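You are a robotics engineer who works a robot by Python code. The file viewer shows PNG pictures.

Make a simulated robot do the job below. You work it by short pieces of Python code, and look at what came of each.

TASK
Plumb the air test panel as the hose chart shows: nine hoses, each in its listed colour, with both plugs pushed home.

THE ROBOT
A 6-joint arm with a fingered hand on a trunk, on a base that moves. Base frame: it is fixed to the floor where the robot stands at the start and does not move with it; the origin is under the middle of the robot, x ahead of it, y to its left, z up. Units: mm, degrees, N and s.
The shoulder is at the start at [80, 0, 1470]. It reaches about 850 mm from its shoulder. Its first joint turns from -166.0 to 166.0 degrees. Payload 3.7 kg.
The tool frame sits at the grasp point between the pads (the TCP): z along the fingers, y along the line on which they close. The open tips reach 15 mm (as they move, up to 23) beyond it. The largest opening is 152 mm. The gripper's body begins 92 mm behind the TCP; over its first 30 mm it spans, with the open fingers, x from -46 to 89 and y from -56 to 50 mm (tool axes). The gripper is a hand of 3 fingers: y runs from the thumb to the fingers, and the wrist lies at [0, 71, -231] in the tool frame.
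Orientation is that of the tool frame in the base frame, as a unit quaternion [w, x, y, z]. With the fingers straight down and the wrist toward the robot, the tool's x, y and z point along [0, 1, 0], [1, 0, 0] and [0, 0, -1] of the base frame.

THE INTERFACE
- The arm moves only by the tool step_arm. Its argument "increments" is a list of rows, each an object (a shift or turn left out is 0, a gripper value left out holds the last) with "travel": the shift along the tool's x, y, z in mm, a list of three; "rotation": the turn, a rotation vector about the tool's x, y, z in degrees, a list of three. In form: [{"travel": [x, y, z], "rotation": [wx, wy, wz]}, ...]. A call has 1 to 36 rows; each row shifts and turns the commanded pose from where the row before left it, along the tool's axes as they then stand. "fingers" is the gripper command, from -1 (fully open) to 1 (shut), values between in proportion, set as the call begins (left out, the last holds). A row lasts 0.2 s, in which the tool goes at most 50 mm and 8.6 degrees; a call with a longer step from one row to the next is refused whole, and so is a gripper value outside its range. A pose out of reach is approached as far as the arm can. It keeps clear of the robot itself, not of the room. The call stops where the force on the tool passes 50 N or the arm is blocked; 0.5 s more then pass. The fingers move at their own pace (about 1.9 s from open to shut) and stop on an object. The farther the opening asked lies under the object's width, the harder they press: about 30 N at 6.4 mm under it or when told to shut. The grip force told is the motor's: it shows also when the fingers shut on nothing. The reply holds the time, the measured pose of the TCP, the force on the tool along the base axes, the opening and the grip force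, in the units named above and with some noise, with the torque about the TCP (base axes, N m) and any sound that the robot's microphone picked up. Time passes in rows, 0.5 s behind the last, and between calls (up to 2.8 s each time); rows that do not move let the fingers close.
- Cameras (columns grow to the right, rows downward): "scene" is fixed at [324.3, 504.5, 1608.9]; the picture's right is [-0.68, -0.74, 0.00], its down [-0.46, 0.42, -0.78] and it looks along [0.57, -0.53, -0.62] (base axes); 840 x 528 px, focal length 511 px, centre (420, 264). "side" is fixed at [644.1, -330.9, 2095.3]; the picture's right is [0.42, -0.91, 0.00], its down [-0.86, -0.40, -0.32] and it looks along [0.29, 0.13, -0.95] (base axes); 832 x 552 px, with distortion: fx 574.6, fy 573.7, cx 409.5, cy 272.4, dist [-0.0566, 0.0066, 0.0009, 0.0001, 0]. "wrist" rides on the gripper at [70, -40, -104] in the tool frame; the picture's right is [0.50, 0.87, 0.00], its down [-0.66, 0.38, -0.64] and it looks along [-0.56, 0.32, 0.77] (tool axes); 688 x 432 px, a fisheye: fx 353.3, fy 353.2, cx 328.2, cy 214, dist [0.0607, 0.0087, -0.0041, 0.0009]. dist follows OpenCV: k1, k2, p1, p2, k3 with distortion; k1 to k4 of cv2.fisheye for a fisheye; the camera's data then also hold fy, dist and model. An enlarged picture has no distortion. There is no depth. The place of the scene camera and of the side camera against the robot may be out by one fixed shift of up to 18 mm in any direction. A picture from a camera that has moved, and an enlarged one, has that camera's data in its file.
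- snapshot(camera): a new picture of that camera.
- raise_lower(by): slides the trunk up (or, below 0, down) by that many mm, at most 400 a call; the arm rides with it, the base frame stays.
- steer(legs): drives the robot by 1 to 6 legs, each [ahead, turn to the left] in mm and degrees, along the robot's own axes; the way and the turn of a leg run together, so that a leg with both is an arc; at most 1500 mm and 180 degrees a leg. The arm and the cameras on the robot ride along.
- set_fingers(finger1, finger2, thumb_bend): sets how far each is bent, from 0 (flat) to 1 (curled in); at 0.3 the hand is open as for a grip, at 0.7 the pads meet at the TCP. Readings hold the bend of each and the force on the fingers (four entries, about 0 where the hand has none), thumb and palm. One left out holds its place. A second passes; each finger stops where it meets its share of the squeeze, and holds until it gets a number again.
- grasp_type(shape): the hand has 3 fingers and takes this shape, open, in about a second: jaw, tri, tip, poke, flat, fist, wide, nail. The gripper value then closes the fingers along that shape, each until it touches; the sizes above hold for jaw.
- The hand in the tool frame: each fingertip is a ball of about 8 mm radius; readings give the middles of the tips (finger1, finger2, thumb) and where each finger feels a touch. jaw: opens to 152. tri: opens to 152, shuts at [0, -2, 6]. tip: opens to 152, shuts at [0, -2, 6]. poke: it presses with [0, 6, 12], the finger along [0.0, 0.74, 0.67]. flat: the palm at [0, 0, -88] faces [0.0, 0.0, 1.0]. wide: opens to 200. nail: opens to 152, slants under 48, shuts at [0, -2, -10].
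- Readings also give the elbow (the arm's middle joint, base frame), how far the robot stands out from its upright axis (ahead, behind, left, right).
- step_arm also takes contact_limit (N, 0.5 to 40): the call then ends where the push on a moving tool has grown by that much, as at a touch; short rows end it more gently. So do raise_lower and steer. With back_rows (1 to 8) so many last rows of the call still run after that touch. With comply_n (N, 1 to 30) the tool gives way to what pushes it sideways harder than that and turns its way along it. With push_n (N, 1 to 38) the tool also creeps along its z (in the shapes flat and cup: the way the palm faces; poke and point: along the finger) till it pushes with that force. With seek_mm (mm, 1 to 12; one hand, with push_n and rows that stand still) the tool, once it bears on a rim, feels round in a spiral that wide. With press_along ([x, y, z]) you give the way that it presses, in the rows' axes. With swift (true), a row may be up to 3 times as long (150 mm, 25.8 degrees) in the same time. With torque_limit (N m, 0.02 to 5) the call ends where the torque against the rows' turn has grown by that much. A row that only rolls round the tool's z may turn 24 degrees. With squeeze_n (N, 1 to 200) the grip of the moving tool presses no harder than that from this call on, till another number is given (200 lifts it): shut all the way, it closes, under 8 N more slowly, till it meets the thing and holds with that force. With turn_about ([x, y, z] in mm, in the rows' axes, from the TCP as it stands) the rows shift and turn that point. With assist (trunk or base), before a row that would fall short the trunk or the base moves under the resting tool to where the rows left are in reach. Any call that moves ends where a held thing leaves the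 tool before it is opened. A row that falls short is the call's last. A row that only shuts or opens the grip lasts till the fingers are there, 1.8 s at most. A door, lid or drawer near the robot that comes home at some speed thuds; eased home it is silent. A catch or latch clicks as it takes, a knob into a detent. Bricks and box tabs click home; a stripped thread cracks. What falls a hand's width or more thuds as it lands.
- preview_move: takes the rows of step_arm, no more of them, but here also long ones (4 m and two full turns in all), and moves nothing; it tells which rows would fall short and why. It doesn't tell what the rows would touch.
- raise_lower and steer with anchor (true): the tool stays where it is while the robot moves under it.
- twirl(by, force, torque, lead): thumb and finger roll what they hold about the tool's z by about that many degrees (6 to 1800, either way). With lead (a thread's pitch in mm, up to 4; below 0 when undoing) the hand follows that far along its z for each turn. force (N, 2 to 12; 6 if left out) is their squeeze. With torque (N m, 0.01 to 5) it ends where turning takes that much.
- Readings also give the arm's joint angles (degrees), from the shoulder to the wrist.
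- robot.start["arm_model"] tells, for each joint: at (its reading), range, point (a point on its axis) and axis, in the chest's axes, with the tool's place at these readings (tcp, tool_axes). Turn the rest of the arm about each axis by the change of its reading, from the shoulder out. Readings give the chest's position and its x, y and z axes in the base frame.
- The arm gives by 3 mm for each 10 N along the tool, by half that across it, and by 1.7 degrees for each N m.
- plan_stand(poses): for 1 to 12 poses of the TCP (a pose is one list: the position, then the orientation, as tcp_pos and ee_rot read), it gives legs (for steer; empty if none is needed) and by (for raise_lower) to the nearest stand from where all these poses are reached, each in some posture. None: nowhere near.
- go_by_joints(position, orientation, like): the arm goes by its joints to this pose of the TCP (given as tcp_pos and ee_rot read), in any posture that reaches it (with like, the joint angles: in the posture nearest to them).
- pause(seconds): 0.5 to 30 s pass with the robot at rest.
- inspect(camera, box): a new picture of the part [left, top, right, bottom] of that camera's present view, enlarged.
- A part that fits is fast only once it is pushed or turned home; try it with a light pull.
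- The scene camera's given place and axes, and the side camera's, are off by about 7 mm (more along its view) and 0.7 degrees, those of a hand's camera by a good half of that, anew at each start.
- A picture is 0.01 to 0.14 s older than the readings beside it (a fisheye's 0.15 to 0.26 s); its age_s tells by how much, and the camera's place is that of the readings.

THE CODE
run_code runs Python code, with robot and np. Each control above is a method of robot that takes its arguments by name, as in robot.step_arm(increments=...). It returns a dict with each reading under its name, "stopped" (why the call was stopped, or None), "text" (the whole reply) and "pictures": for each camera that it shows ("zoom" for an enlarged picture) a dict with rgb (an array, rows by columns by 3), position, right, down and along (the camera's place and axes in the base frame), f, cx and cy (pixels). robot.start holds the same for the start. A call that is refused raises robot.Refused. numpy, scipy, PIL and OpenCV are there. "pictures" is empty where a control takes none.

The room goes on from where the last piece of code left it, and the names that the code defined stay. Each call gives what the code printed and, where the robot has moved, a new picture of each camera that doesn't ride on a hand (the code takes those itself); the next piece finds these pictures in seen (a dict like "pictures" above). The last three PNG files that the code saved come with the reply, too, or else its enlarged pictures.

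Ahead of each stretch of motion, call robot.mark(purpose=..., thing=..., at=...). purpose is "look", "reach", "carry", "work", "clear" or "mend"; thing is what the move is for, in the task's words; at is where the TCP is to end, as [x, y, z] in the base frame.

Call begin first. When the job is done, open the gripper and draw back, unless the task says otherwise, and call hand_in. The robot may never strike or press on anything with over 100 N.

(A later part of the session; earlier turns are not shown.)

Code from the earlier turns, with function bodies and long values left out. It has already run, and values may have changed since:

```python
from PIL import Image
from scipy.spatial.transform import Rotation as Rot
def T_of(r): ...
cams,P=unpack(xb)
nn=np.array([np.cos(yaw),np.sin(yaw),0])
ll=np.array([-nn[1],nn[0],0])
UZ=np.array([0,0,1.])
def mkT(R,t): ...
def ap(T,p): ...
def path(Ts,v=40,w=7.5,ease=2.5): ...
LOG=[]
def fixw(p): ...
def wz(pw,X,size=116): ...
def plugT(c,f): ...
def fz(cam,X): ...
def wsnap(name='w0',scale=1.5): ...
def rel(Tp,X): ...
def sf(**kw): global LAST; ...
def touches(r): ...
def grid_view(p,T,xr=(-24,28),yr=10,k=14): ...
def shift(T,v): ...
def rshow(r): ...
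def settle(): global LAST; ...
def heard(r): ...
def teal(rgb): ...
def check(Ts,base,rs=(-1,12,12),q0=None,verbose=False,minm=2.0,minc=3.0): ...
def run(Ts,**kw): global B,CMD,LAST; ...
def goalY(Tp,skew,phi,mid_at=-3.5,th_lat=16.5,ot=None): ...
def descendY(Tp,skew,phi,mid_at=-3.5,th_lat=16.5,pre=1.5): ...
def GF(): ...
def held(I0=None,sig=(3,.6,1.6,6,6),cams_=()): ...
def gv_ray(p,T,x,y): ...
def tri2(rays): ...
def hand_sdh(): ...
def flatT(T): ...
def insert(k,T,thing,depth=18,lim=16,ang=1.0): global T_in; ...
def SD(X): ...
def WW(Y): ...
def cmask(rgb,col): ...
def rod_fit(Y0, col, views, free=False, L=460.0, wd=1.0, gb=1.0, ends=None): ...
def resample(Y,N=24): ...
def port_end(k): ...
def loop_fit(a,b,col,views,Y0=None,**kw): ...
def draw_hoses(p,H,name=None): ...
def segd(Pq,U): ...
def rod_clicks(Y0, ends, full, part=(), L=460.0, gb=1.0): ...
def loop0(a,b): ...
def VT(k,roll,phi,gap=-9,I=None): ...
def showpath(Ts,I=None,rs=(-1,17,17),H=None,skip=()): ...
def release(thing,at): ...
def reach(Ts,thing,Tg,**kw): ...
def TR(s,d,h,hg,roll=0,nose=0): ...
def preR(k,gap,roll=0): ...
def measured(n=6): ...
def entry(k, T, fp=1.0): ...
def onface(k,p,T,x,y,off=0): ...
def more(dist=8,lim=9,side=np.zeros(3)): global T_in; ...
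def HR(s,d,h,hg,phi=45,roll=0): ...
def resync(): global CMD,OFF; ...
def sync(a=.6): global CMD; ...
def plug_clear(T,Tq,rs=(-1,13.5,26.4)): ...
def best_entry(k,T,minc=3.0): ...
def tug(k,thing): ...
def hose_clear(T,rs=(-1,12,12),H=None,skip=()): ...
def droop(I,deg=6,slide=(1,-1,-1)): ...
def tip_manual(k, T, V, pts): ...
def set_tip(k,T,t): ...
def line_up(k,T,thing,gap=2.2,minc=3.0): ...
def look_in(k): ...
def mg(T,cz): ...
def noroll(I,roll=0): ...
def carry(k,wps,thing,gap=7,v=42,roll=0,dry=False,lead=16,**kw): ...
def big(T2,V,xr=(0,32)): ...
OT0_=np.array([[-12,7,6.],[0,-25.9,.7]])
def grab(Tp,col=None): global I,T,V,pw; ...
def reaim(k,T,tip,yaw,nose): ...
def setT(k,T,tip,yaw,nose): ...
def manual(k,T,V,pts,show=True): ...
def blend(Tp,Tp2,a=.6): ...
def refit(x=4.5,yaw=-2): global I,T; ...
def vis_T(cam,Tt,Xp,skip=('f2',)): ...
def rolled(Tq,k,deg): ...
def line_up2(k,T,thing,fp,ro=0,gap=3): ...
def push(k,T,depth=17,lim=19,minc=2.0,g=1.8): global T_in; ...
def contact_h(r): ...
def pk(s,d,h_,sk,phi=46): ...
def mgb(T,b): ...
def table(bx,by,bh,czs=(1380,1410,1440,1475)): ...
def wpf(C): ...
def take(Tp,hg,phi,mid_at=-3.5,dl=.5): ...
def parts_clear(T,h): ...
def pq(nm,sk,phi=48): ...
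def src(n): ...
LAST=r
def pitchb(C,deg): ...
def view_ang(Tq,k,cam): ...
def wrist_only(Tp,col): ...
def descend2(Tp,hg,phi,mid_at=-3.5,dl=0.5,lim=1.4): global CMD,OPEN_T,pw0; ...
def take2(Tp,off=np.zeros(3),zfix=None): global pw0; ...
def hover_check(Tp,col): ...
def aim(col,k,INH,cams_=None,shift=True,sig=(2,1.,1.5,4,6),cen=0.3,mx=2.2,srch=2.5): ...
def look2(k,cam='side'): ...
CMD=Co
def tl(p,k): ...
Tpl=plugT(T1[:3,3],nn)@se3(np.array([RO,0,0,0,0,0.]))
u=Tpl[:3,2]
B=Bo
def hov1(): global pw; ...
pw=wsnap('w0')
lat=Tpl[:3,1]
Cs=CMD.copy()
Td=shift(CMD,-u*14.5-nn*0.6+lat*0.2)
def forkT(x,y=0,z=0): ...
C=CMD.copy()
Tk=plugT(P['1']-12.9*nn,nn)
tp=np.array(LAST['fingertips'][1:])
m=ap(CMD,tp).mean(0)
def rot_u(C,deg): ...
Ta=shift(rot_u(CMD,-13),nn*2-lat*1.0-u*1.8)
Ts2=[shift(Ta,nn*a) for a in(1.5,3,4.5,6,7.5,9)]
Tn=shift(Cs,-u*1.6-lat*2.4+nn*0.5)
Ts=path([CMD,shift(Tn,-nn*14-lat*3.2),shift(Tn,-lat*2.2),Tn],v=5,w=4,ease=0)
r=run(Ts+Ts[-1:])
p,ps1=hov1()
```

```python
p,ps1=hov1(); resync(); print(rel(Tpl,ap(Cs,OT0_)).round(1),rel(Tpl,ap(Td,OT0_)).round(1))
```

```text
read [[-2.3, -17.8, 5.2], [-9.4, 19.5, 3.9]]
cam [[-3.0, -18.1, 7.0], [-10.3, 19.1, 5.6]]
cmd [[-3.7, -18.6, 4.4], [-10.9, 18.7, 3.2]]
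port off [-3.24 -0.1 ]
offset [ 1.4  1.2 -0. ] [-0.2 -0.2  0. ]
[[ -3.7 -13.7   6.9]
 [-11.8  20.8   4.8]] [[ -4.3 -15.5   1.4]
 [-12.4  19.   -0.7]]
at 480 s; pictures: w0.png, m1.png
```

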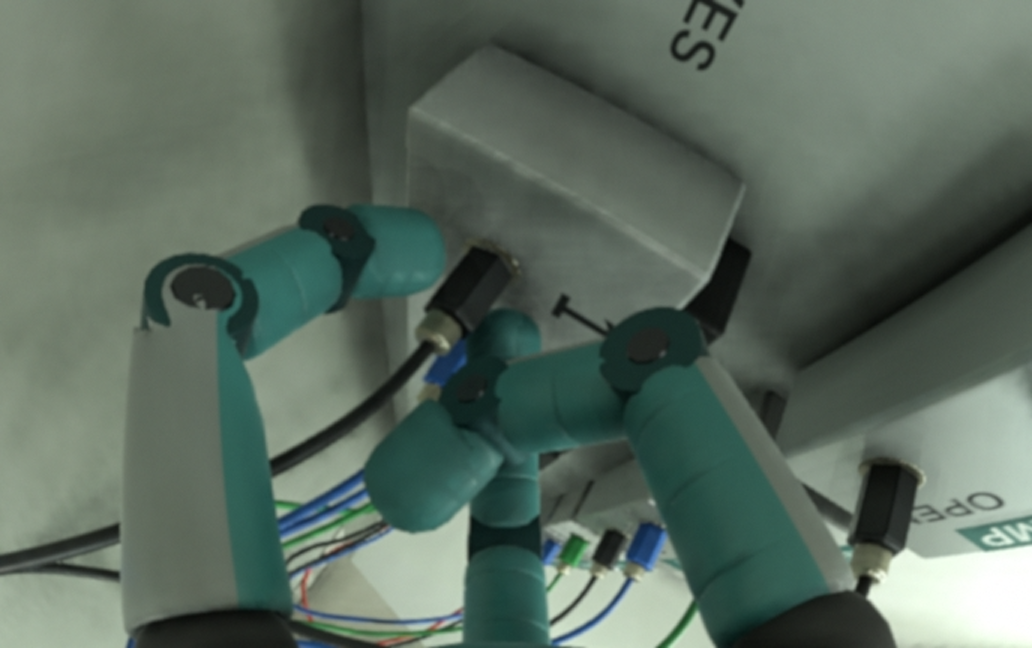

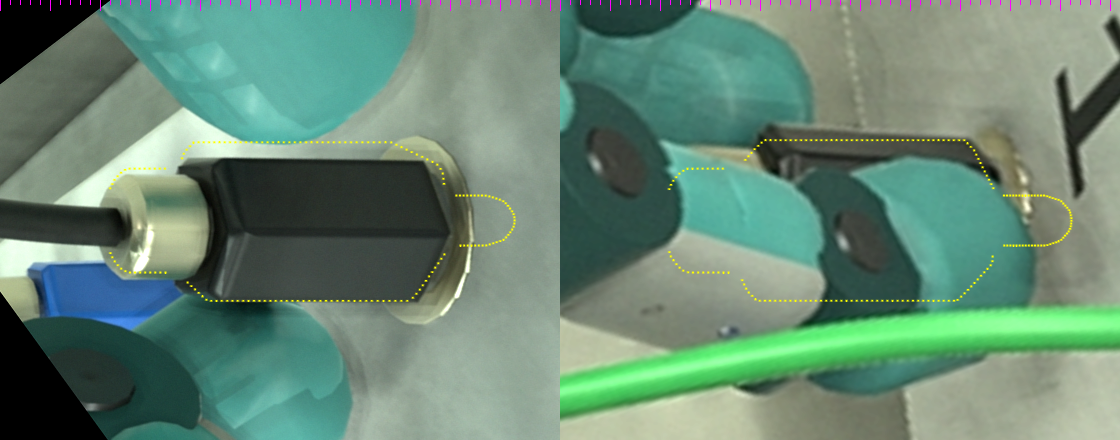

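```python
C=CMD.copy(); r=run([shift(C,(lat*3.3-u*0.9-nn*0.7)*a) for a in(.5,1,1)]); rshow(r); settle(); rshow(LAST); print(LAST['bend'])
ut=CMD[:3,:3].T@u
for r in LOG[-2:]:
    t=touches(r); print(t)
p,ps1=hov1(); print(ut)
```

```text
stop:  | F(n,l,z) [-0.04 -1.71  1.4 ] | grip 1.9 0.0 | tips [[-13.7, 6.9, 6.6], [0.4, -26.1, 1.0]] | ['touch: [-, [-11.1, 2.1, 6.3], -]']
stop:  | F(n,l,z) [ 0.34 -2.57  1.5 ] | grip 2.7 0.1 | tips [[-13.0, 7.7, 6.3], [0.4, -26.1, 1.0]] | ['mean force: [0.49, -2.39, 1.0]', 'touch: [-, [-9.6, 1.9, 5.6], -]']
[1.0, 0.67, 0.58]
[]
[array([-11.1,   2.1,   6.3])]
read [[-1.5, -12.2, 4.8], [-9.1, 23.8, 3.1]]
cam [[-2.5, -14.8, 5.6], [-10.1, 21.1, 3.7]]
cmd [[-4.0, -13.9, 3.9], [-11.6, 22.0, 2.3]]
port off [-2.44 -0.29]
[ 0.69  0.41 -0.59]
at 481 s; pictures: scene, side, w0.png, m1.png
```

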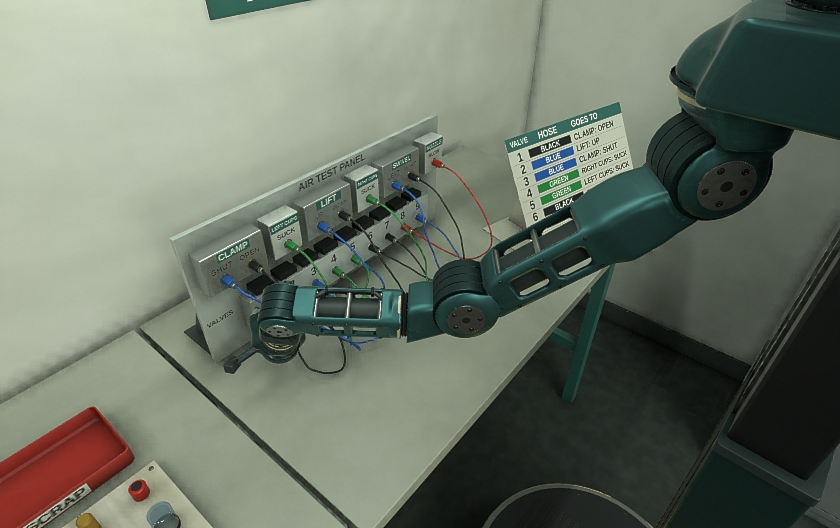

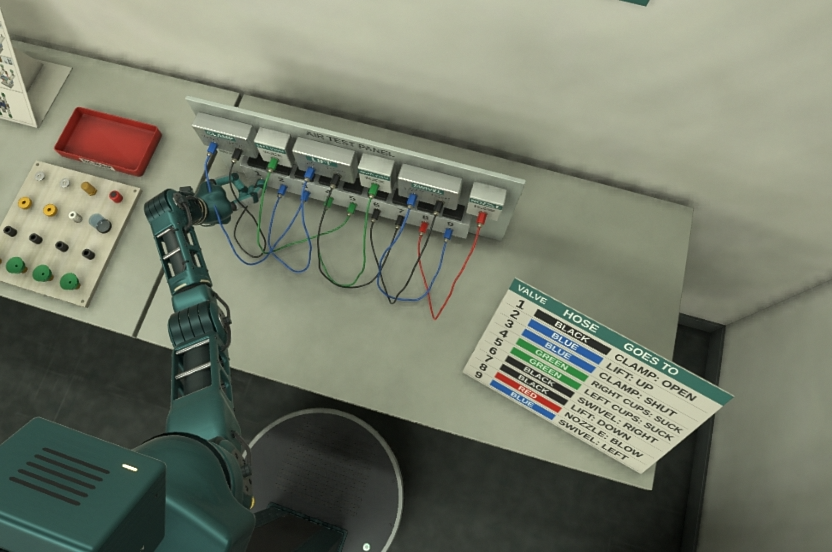

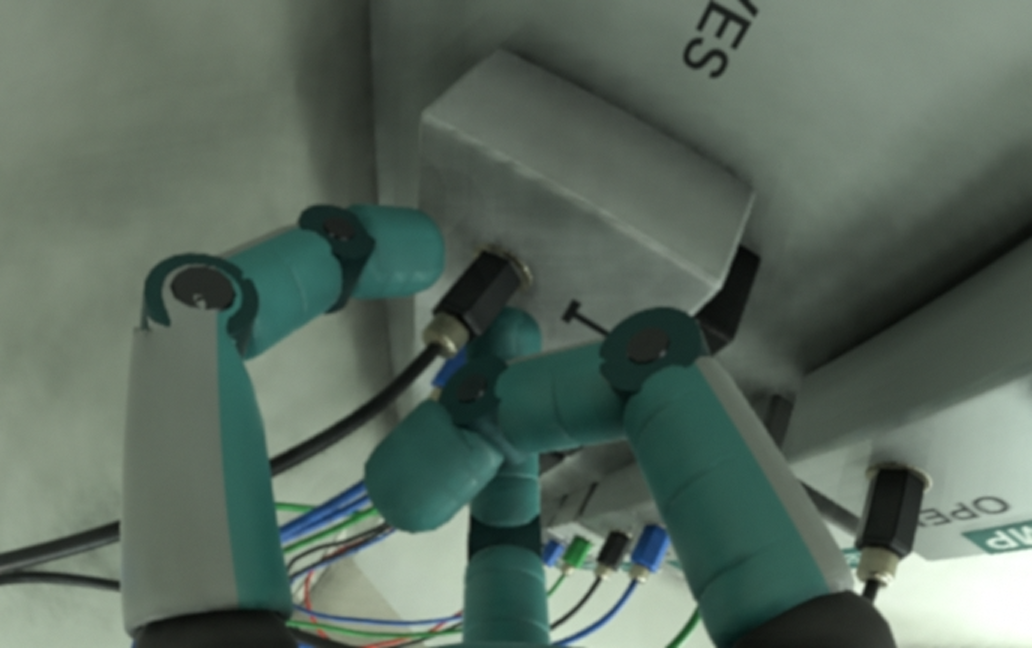

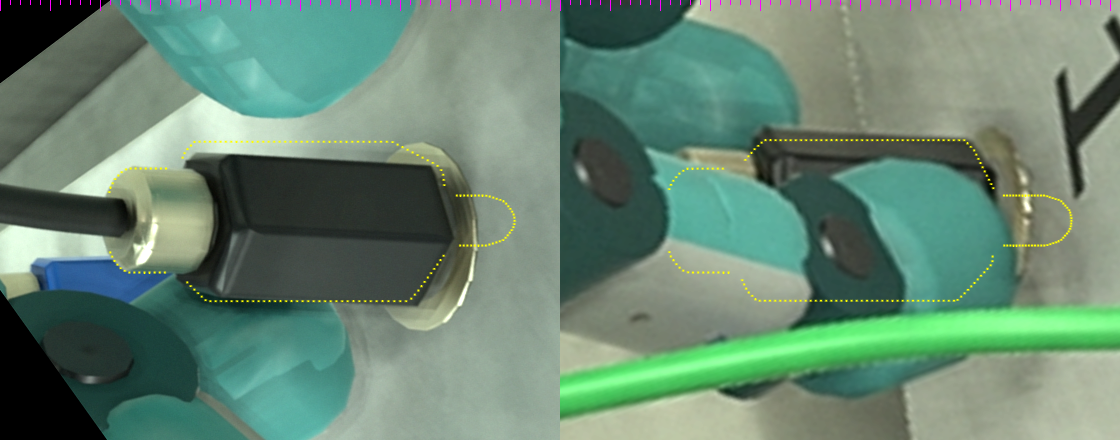

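```python
C=CMD.copy(); r=run([shift(C,-lat*0.7+u*0.7)]*2)
r=sf(finger2=0.78,thumb_bend=0.65); rshow(r); print(r['bend'],heard(r))
settle(); rshow(LAST); print(LAST['bend']); p,ps1=hov1(); resync()
```

```text
stop:  | F(n,l,z) [-1.94 -1.54  0.3 ] | grip 15.0 15.1 | tips [[-13.6, 8.8, 6.9], [0.0, -12.3, 1.3]] | ['mean force: [-1.64, -1.17, 0.55]', 'touch: [-, [-10.4, 4.0, 6.4], [-3.8, -8.2, 3.0]]']
[1.0, 0.66, 0.66] []
stop:  | F(n,l,z) [-2.61 -1.35  0.5 ] | grip 14.8 15.0 | tips [[-13.6, 8.8, 6.9], [0.0, -12.3, 1.3]] | ['mean force: [-2.23, -1.54, -0.09]', 'touch: [-, [-11.0, 4.3, 6.9], [-3.6, -7.7, 3.5]]']
[1.0, 0.66, 0.66]
read [[-2.8, -14.0, 4.8], [-6.7, 11.2, 8.7]]
cam [[-3.4, -14.8, 6.1], [-7.3, 10.3, 9.9]]
cmd [[-3.5, -15.8, 4.3], [-7.4, 9.3, 8.2]]
port off [0.42 0.99]
offset [ 0.7  1.7 -1. ] [-0.3 -0.1  0.1]
at 483 s; pictures: scene, side, w0.png, m1.png
```

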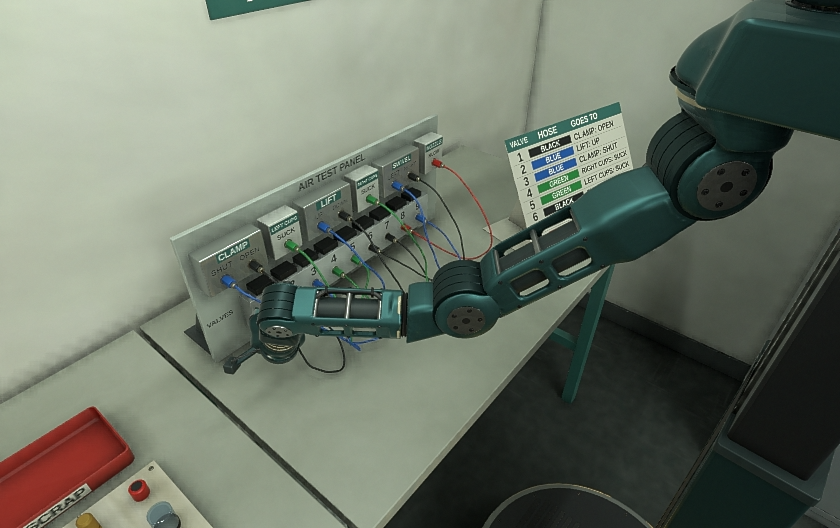

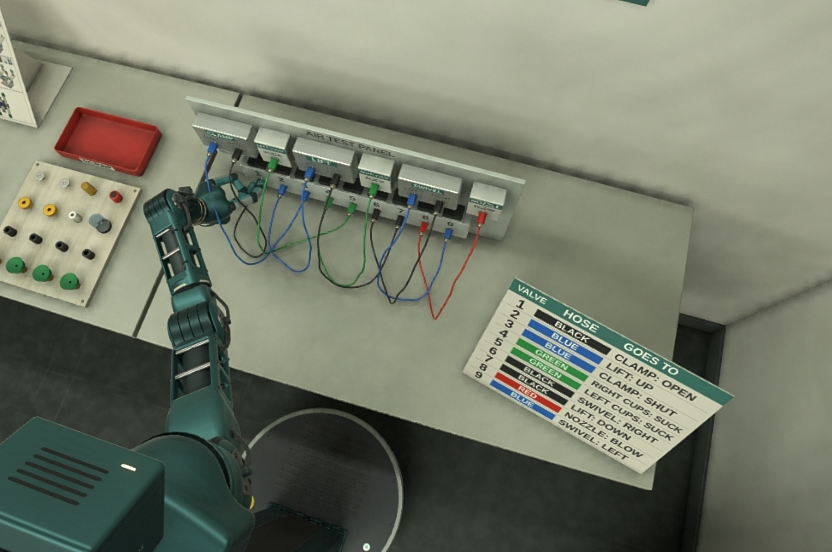

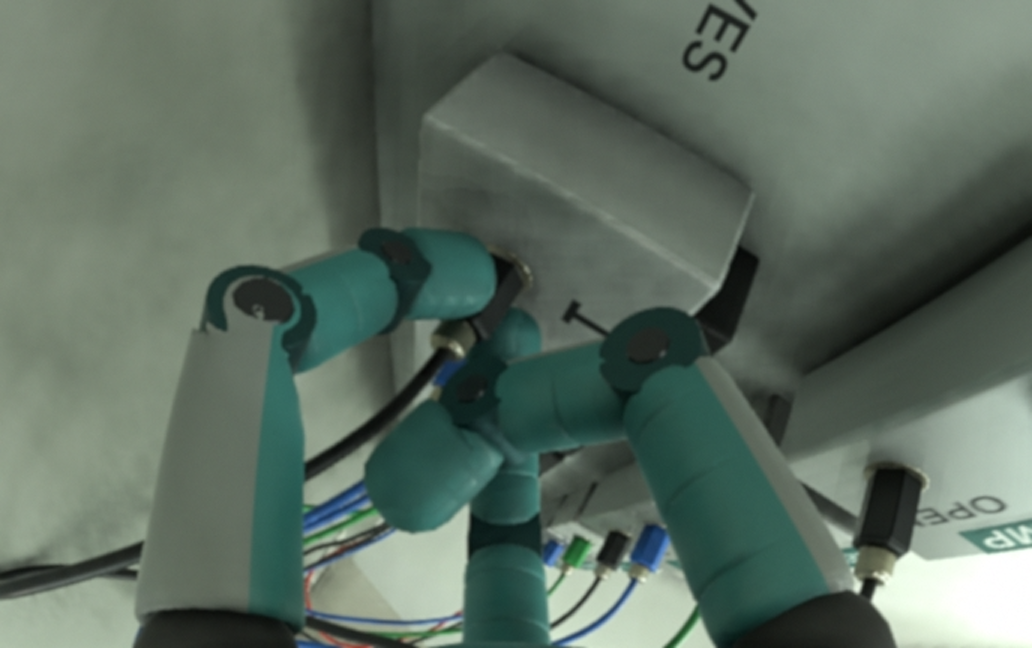

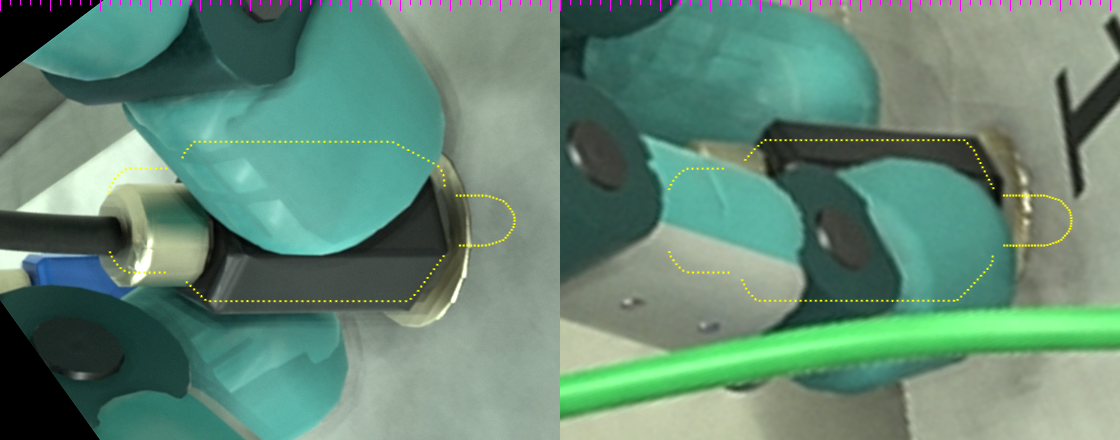

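```python
import inspect as _i
hov1(); resync()
```

```text
read [[-2.8, -14.0, 4.8], [-6.7, 11.2, 8.7]]
cam [[-3.4, -14.8, 6.1], [-7.3, 10.3, 9.9]]
cmd [[-3.5, -15.8, 4.3], [-7.4, 9.3, 8.2]]
port off [0.42 0.98]
offset [ 0.7  1.7 -1. ] [-0.3 -0.1  0.1]
at 483 s; pictures: w0.png, m1.png
```

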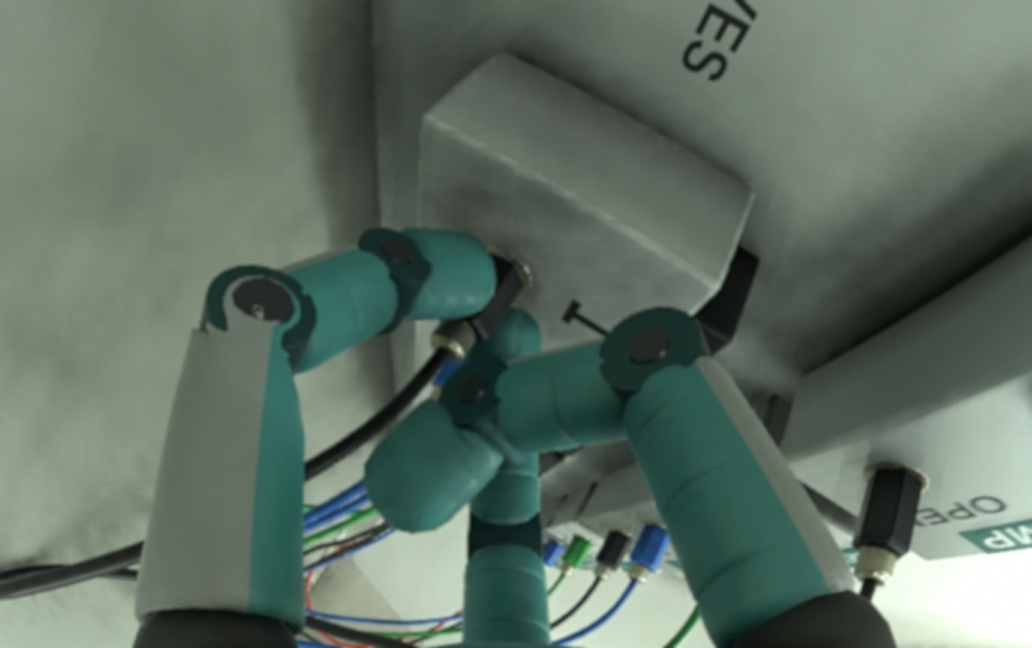

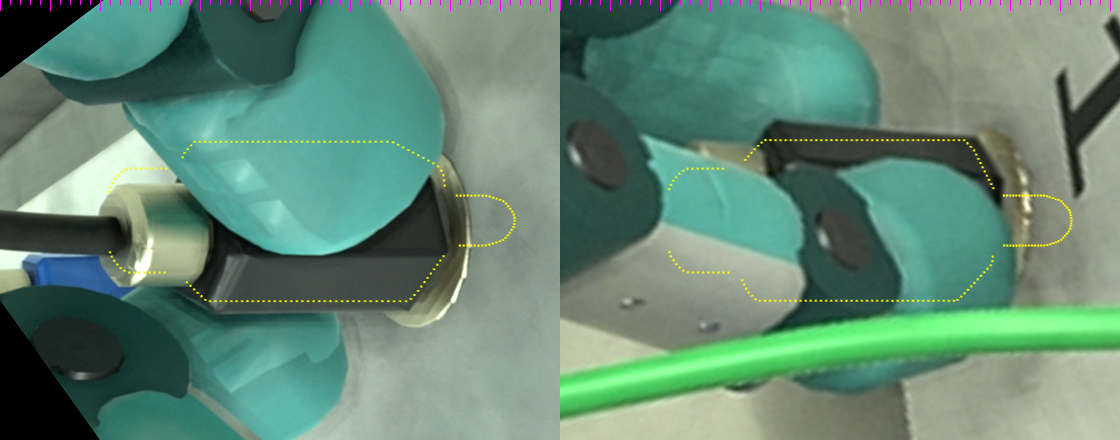

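```python
robot.mark(purpose='mend',thing='press the black plug home in valve 1',at=[float(a) for a in (T_of(LAST)[:3,3]+nn*2.5-ll*1.5)])
ok=more(10,13,side=-ll*1.8); print(ok); print(LAST['text']); resync()
hov1()
```

```text
stop:  | F(n,l,z) [-12.5    0.15   0.  ] | grip 15.8 15.3 | tips [[-13.6, 8.8, 6.9], [0.4, -11.6, 0.9]] | ['touch: [-, [-12.0, 4.2, 6.8], [-4.6, -8.4, 7.3]]']
went 4.7 f1 0.0
False
time_s: 484.9
tcp_pos: [1033.4, 230.4, 932.9]
ee_rot: [0.412, 0.724, 0.434, 0.343]
ft_force: [-12.4, -1.6, 0.0]
moment: [-0.01, 0.06, -0.09]
finger_gap: 36.3
finger_force: 15.9
shape: fingers
bend: [1.0, 0.65, 0.66]
finger forces: [0.0, 15.8, 0.0, 0.1, 15.3, 0.0]
fingertips: [[-18.7, -11.0, -46.6], [-13.6, 8.8, 6.9], [0.4, -11.6, 0.9]]
touch: [-, [-12.0, 4.2, 6.8], [-4.6, -8.4, 7.3]]
joint angles: [-41.0, 47.3, 0.0, 42.8, -21.1, -75.1, 74.3]
elbow: [683.7, 90.6, 1128.5]
joints allow a turn about the tool's z of: [80.0, -10.0]
trunk travel left (down, up): [-694.0, 146.0]
robot x, y, heading: [413.6, -117.1, 5.9]
stands out: [665.0, 268.0, 432.0, 304.0]
chest position: [413.6, -119.6, 1333.2]
chest axes: [[0.9951, 0.0992, 0.0022], [-0.0992, 0.9951, 0.0], [-0.0022, -0.0002, 1.0]]
offset [-4.6  3.4 -0.4] [-0.1  0.2 -0.2]
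read [[1.9, -14.5, 5.1], [-1.9, 10.3, 9.9]]
cam [[0.9, -15.9, 5.6], [-2.9, 8.8, 10.2]]
cmd [[6.5, -17.1, 3.0], [2.7, 7.6, 7.8]]
port off [3.97 3.8 ]
at 485 s; pictures: scene, side, w0.png, m1.png
```

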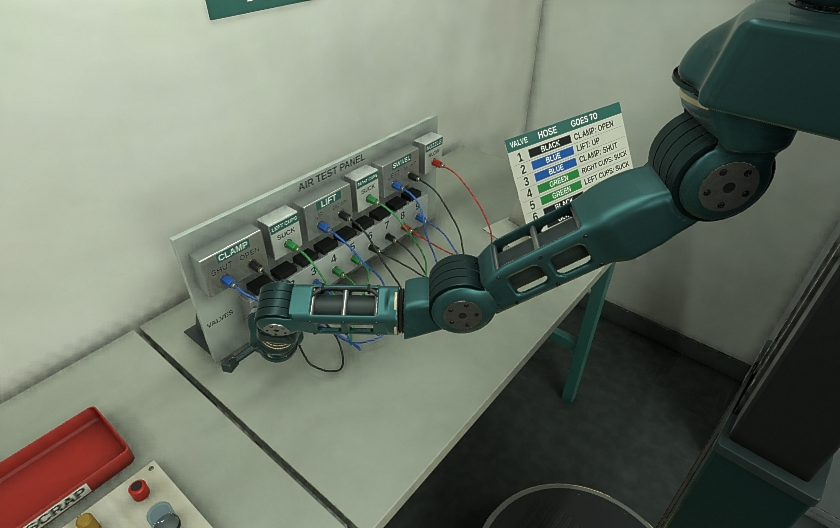

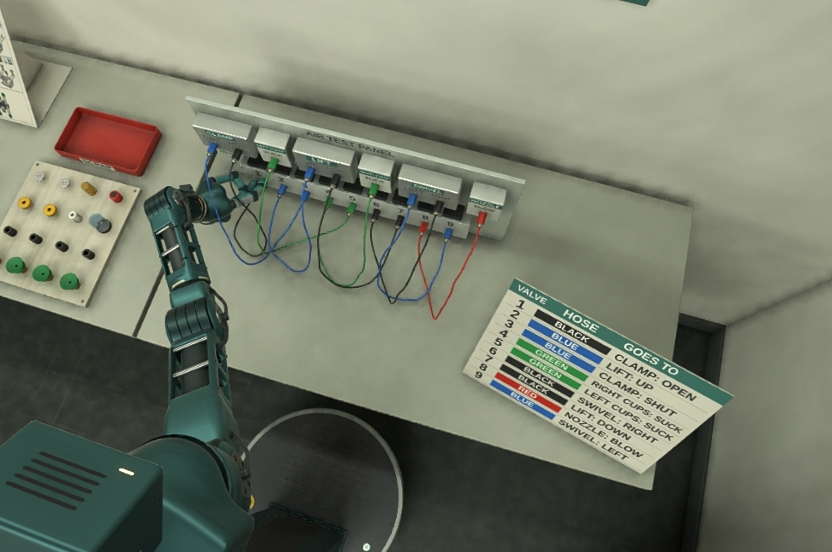

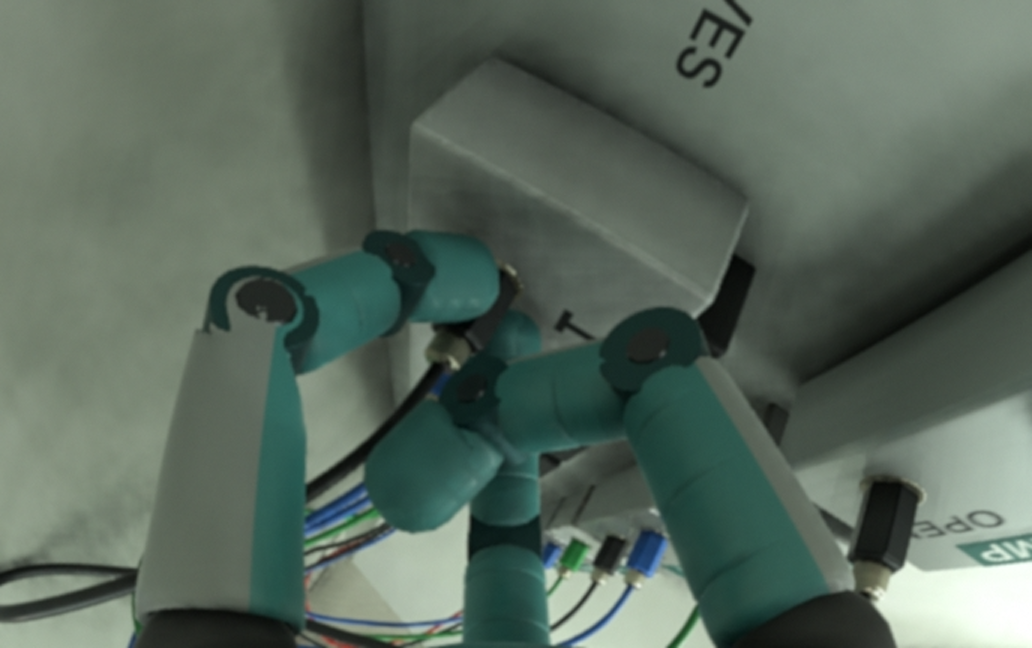

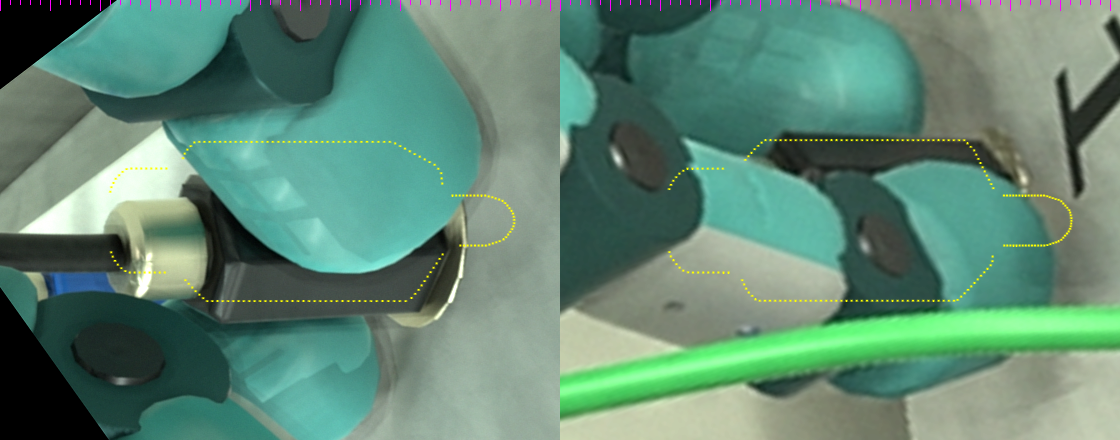

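```python
import types
fn=[k for k,v in globals().items() if isinstance(v,types.FunctionType) and v.__module__ in('__main__',None)]
print(fn)
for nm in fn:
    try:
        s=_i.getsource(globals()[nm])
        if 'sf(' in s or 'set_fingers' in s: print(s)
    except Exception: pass
for i,r in enumerate(LOG):
    if heard(r):
        print(i,r['time_s'],heard(r),'Fn',round(float(np.array(r['ft_force'])@nn),1),'prev',round(float(np.array(LOG[i-1]['ft_force'])@nn),1),r['finger forces'],r['bend'])
```

```text
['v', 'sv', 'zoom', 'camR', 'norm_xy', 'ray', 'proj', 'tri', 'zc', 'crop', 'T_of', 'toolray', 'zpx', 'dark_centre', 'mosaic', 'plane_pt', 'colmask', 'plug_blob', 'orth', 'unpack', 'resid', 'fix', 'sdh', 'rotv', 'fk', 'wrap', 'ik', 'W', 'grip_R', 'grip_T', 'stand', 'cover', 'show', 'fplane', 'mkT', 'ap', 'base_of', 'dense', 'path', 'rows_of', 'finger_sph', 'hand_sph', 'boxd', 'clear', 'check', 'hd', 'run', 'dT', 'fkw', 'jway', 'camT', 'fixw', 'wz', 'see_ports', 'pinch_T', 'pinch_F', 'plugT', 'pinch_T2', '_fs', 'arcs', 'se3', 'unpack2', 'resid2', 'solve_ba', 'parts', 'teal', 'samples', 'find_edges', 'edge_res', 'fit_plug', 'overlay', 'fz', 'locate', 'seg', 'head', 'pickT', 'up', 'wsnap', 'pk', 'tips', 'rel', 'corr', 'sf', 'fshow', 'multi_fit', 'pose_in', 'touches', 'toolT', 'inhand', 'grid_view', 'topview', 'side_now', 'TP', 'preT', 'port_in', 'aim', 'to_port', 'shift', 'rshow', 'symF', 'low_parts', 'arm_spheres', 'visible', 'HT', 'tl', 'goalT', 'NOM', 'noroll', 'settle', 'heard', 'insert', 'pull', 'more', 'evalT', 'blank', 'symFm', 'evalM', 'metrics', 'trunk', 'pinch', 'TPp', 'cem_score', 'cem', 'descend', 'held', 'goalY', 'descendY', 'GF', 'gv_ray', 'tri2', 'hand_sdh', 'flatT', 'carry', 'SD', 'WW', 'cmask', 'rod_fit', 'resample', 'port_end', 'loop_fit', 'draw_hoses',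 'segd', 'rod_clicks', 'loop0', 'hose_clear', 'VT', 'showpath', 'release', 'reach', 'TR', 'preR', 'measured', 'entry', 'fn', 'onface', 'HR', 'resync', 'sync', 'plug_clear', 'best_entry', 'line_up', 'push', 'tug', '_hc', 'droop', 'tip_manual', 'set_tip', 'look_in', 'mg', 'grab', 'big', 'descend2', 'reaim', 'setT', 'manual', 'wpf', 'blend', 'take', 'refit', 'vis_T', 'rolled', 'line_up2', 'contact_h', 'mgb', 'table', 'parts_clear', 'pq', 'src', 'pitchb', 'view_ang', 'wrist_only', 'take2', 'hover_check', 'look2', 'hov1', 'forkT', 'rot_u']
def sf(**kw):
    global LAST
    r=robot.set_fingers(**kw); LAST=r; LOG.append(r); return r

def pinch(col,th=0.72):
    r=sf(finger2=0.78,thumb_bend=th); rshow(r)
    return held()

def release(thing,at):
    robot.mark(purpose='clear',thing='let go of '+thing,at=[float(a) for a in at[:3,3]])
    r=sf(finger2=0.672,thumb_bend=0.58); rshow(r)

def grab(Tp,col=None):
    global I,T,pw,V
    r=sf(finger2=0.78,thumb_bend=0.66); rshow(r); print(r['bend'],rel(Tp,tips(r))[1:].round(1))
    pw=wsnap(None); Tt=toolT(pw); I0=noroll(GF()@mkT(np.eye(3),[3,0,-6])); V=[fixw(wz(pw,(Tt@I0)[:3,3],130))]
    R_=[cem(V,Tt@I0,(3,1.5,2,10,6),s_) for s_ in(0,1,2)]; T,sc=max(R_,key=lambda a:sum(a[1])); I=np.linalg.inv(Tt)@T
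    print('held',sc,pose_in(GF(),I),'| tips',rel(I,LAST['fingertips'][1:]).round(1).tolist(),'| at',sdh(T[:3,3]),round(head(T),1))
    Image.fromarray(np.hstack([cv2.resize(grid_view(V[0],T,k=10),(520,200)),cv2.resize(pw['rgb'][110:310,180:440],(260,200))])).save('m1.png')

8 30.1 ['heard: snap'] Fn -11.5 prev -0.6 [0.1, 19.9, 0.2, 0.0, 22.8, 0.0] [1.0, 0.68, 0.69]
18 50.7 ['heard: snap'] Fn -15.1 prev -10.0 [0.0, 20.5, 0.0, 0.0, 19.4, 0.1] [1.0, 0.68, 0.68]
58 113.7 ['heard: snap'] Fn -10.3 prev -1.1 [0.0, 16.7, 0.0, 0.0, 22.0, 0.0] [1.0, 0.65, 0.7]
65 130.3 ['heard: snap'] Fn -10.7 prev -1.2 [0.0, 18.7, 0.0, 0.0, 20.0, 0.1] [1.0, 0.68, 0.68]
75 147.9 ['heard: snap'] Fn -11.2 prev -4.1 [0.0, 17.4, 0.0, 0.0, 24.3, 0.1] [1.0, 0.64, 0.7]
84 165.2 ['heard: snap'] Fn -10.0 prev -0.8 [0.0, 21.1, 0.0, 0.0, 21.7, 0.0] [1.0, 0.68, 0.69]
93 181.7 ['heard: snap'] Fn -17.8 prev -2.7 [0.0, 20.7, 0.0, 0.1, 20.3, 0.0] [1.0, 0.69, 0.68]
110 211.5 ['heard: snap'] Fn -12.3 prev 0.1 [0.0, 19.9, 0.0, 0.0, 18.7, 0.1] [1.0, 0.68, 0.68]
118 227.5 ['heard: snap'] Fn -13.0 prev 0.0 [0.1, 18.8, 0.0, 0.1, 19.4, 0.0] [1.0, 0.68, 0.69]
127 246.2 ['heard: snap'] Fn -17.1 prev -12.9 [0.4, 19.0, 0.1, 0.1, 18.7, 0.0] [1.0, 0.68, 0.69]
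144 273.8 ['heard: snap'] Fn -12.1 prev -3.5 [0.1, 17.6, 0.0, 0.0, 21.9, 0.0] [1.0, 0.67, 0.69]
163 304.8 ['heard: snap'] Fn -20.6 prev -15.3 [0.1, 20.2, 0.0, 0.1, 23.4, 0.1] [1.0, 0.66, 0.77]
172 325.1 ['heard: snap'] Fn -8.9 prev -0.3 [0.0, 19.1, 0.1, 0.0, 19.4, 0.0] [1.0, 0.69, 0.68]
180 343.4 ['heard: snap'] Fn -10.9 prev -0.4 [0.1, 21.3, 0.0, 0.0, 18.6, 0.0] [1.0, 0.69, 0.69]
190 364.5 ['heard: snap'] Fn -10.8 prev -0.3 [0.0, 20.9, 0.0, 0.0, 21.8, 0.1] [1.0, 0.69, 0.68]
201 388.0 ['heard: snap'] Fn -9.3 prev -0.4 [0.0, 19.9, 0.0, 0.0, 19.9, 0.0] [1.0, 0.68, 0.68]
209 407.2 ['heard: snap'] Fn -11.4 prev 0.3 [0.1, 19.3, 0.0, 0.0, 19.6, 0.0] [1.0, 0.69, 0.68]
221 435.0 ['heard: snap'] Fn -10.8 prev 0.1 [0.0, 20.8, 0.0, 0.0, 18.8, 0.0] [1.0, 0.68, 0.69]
at 485 s; pictures: none, as the robot has not moved
```

```python
pw=wsnap(None); p=fixw(wz(pw,P['1']-3*nn,110)); Image.fromarray(p['rgb']).resize((1032,648)).save('z1.png')
ps=fz('scene',P['1']); Image.fromarray(ps['rgb']).save('z2.png')
for r in LOG[-22:]: print(r['time_s'],r['bend'],r['finger forces'],r['fingertips'][1:],np.round(np.array(r['ft_force'])@np.array([nn,ll,UZ]).T,1))
```

```text
448.9 [1.0, 0.67, 0.58] [0.1, 0.0, 0.0, 0.0, 0.1, 0.0] [[-11.8, 6.6, 6.3], [-0.2, -24.4, 0.6]] [-0.3 -0.6 -0.1]
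450.8 [1.0, 0.67, 0.58] [0.1, 0.0, 0.0, 0.0, 0.0, 0.0] [[-11.8, 6.6, 6.3], [-0.2, -24.4, 0.6]] [-0.4  0.2 -0.7]
453.8 [1.0, 0.67, 0.58] [0.1, 0.1, 0.0, 0.1, 0.1, 0.0] [[-11.8, 6.6, 6.3], [-0.2, -24.4, 0.6]] [-0.8  0.1 -0.1]
456.2 [1.0, 0.65, 0.58] [0.0, 0.0, 0.0, 0.0, 0.1, 0.0] [[-14.7, 9.2, 8.0], [-0.2, -24.4, 0.6]] [-0.4  0.9  0.2]
458.2 [1.0, 0.69, 0.77] [0.1, 0.0, 0.0, 0.0, 0.1, 0.1] [[-9.8, 6.2, 4.1], [-0.1, 4.9, -6.0]] [-2.3 -2.3  0.3]
459.8 [1.0, 0.7, 0.73] [0.0, 0.1, 0.0, 0.0, 0.1, 0.0] [[-9.8, 6.2, 4.1], [0.8, 4.0, -7.2]] [ 0.6  0.8 -0.4]
460.7 [1.0, 0.67, 0.58] [0.1, 0.1, 0.0, 0.0, 0.1, 0.1] [[-11.3, 6.9, 6.2], [0.5, -25.8, 1.7]] [-0.3 -0.6  0.5]
462.6 [1.0, 0.67, 0.57] [0.0, 0.4, 0.0, 0.0, 0.0, 0.0] [[-11.3, 6.9, 6.2], [-0.5, -27.0, 0.9]] [-0.6 -0.5  0.3]
464.4 [1.0, 0.65, 0.69] [0.0, 14.1, 0.0, 0.1, 20.9, 0.0] [[-14.8, 9.3, 6.7], [0.0, -8.7, 0.8]] [-4.7  1.4  0.2]
466.0 [1.0, 0.64, 0.7] [0.1, 13.7, 0.0, 0.0, 17.5, 0.0] [[-16.3, 9.6, 7.5], [0.0, -2.0, -2.0]] [-2.4  0.6 -0.5]
467.8 [1.0, 0.65, 0.57] [0.0, 3.0, 0.1, 0.1, 0.0, 0.1] [[-13.8, 8.9, 8.5], [-0.3, -28.2, 1.4]] [-1.  -3.1  0.8]
469.5 [1.0, 0.65, 0.57] [0.0, 0.1, 0.0, 0.0, 0.1, 0.0] [[-15.5, 8.2, 5.7], [0.4, -27.2, -0.1]] [0.5 0.  0.4]
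470.7 [1.0, 0.65, 0.57] [0.0, 0.0, 0.0, 0.0, 0.0, 0.0] [[-15.5, 8.2, 5.7], [0.4, -27.2, -0.1]] [-0.6  0.4  0.7]
471.6 [1.0, 0.68, 0.67] [0.0, 0.1, 0.0, 0.0, 0.0, 0.1] [[-9.8, 6.5, 7.6], [0.1, -10.7, 0.9]] [-1.1 -0.   0.3]
473.5 [1.0, 0.68, 0.67] [0.0, 0.1, 0.1, 0.0, 0.0, 0.0] [[-9.7, 5.2, 6.4], [0.1, -10.7, 0.9]] [-1.9  0.3 -0.3]
475.2 [1.0, 0.69, 0.81] [0.0, 4.5, 0.0, 0.1, 1.7, 0.0] [[-9.7, 5.2, 6.4], [0.3, -4.3, -6.0]] [-1.5 -0.8 -0.7]
477.2 [1.0, 0.66, 0.58] [0.1, 0.1, 0.1, 0.0, 0.0, 0.0] [[-14.2, 8.6, 6.2], [0.4, -26.1, 1.0]] [-0.1 -0.2  0.6]
478.9 [1.0, 0.66, 0.58] [0.1, 0.0, 0.0, 0.1, 0.1, 0.1] [[-14.2, 8.6, 6.2], [0.4, -26.1, 1.0]] [-0.5  0.5 -0.9]
480.6 [1.0, 0.65, 0.58] [0.1, 1.9, 0.0, 0.0, 0.0, 0.1] [[-13.7, 6.9, 6.6], [0.4, -26.1, 1.0]] [-0.  -1.7  1.4]
481.8 [1.0, 0.66, 0.58] [0.0, 1.3, 0.0, 0.1, 0.0, 0.1] [[-13.6, 8.8, 6.9], [0.4, -26.1, 1.0]] [-0.7 -0.8  1.7]
483.0 [1.0, 0.66, 0.66] [0.1, 15.0, 0.1, 0.0, 15.1, 0.0] [[-13.6, 8.8, 6.9], [0.0, -12.3, 1.3]] [-1.9 -1.5  0.3]
484.9 [1.0, 0.65, 0.66] [0.0, 15.8, 0.0, 0.1, 15.3, 0.0] [[-13.6, 8.8, 6.9], [0.4, -11.6, 0.9]] [-12.5   0.2   0. ]
at 485 s; pictures: z1.png, z2.png
```

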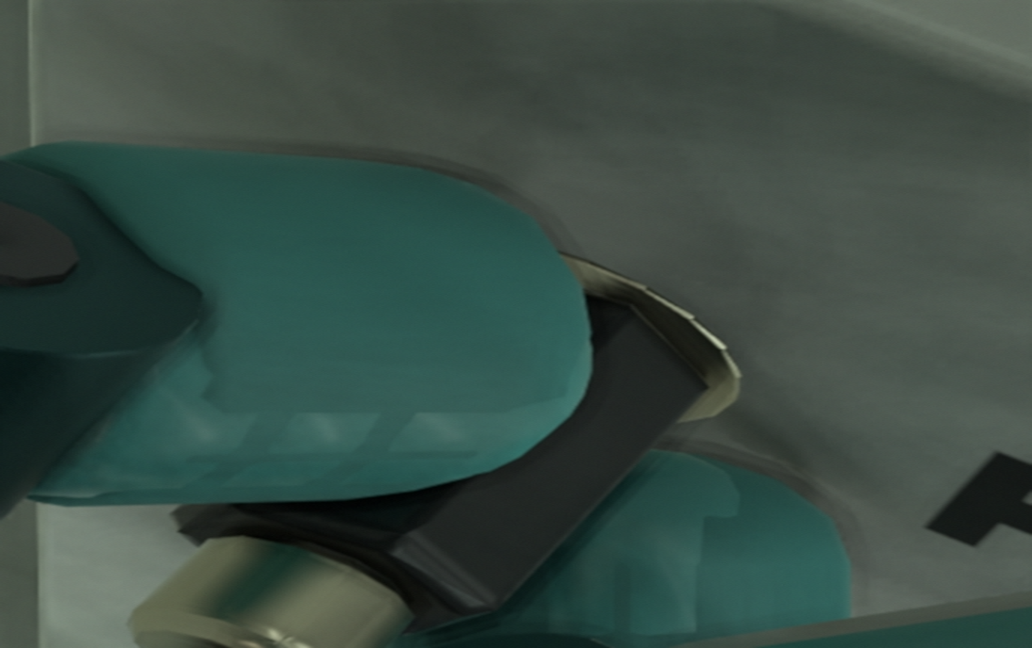

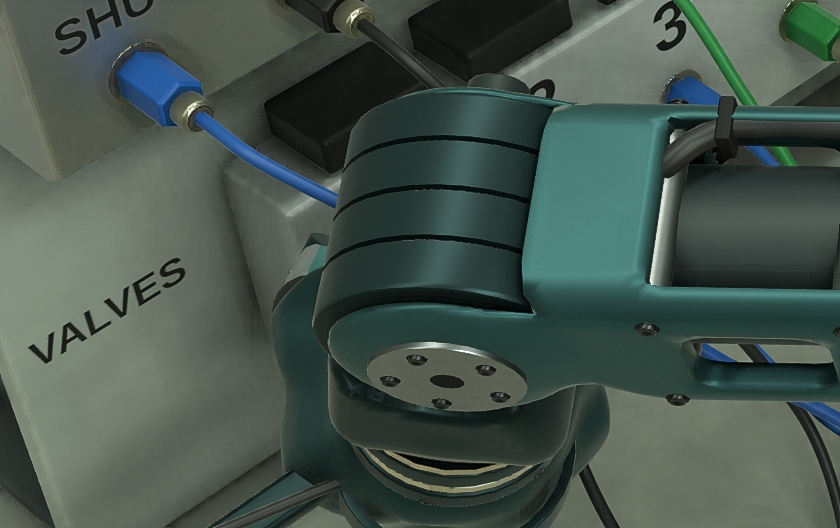

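```python
C=CMD.copy()
r=run([shift(C,nn*a-ll*b) for a,b in((.3,.6),(.8,1.2),(1.4,1.6),(2,1.8))],contact_limit=8); rshow(r); T_in=T_of(r); resync()
hov1()
```

```text
stop:  | F(n,l,z) [-15.13   1.53  -0.2 ] | grip 18.0 16.3 | tips [[-14.0, 8.3, 5.8], [0.4, -11.6, 0.9]] | ['touch: [-, [-11.4, 5.5, 7.3], [-4.7, -8.0, 7.5]]']
offset [-6.3  4.8 -0.5] [-0.3  0.2 -0.3]
read [[0.9, -14.4, 5.0], [-1.7, 10.1, 9.5]]
cam [[-0.0, -15.7, 5.4], [-2.6, 8.8, 9.9]]
cmd [[7.3, -18.2, 1.9], [4.7, 6.3, 6.5]]
port off [3.79 3.63]
at 486 s; pictures: scene, side, w0.png, m1.png
```

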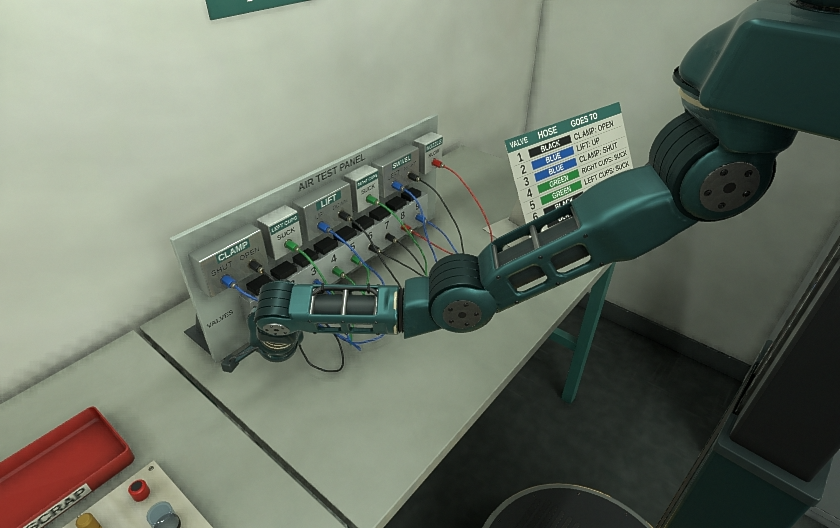

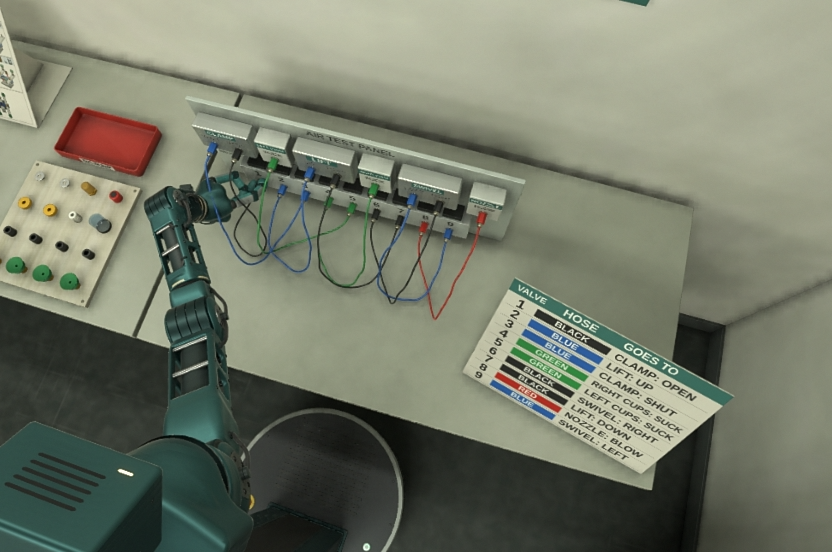

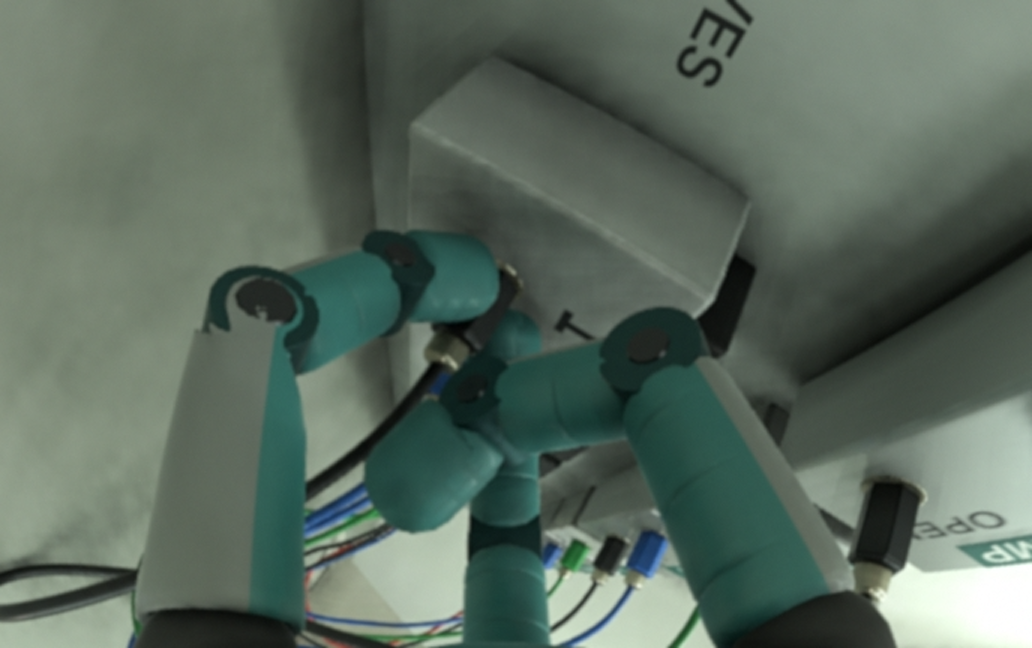

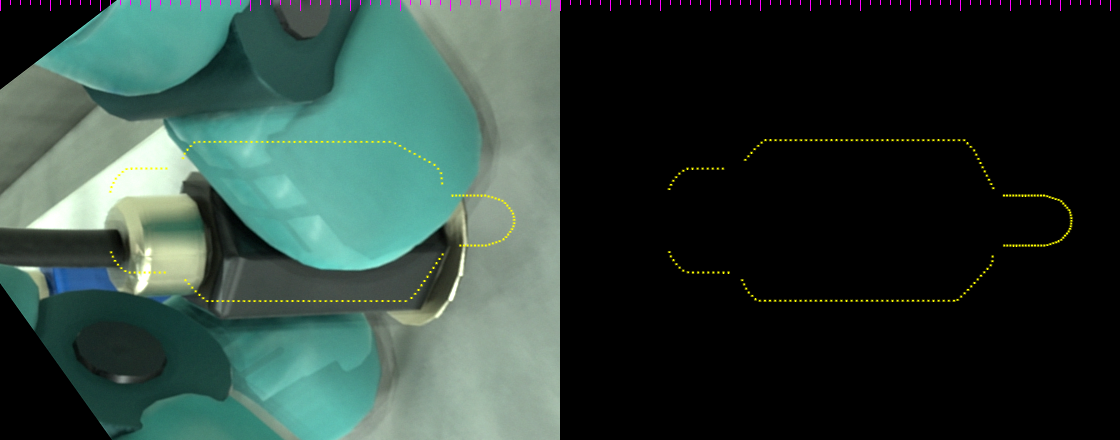

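```python
ps1=fz('side',P['1']); Image.fromarray(ps1['rgb']).save('z2.png'); print(ps1['rgb'].mean())
pw=wsnap(None); p=fixw(wz(pw,P['1']-3*nn,110)); Image.fromarray(p['rgb']).resize((1032,648)).save('z1.png')
tl_=[grid_view(fz('side',P[k]),plugT(P[k]-11.4*nn,nn),xr=(-24,22),yr=14,k=10) for k in ('1','2','3','4')]
Image.fromarray(np.vstack([np.hstack(tl_[:2]),np.hstack(tl_[2:])])).save('m1.png')
print(LAST['text'])
```

```text
115.78663971445222
time_s: 486.0
tcp_pos: [1033.7, 230.1, 932.8]
ee_rot: [0.413, 0.724, 0.434, 0.342]
ft_force: [-15.2, -0.6, -0.2]
moment: [0.01, 0.01, -0.15]
finger_gap: 36.3
finger_force: 17.6
shape: fingers
bend: [1.0, 0.66, 0.66]
finger forces: [0.0, 18.0, 0.0, 0.0, 16.3, 0.0]
fingertips: [[-18.7, -11.0, -46.6], [-14.0, 8.3, 5.8], [0.4, -11.6, 0.9]]
touch: [-, [-11.4, 5.5, 7.3], [-4.7, -8.0, 7.5]]
joint angles: [-40.9, 47.6, 0.0, 42.3, -21.0, -74.8, 74.3]
elbow: [683.5, 89.3, 1129.7]
joints allow a turn about the tool's z of: [80.0, -10.0]
trunk travel left (down, up): [-694.0, 146.0]
robot x, y, heading: [413.7, -117.1, 5.9]
stands out: [665.0, 268.0, 432.0, 304.0]
chest position: [412.5, -119.2, 1333.1]
chest axes: [[0.9951, 0.0992, 0.0029], [-0.0992, 0.9951, -0.0002], [-0.0029, -0.0001, 1.0]]
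at 486 s; pictures: z2.png, z1.png, m1.png
```

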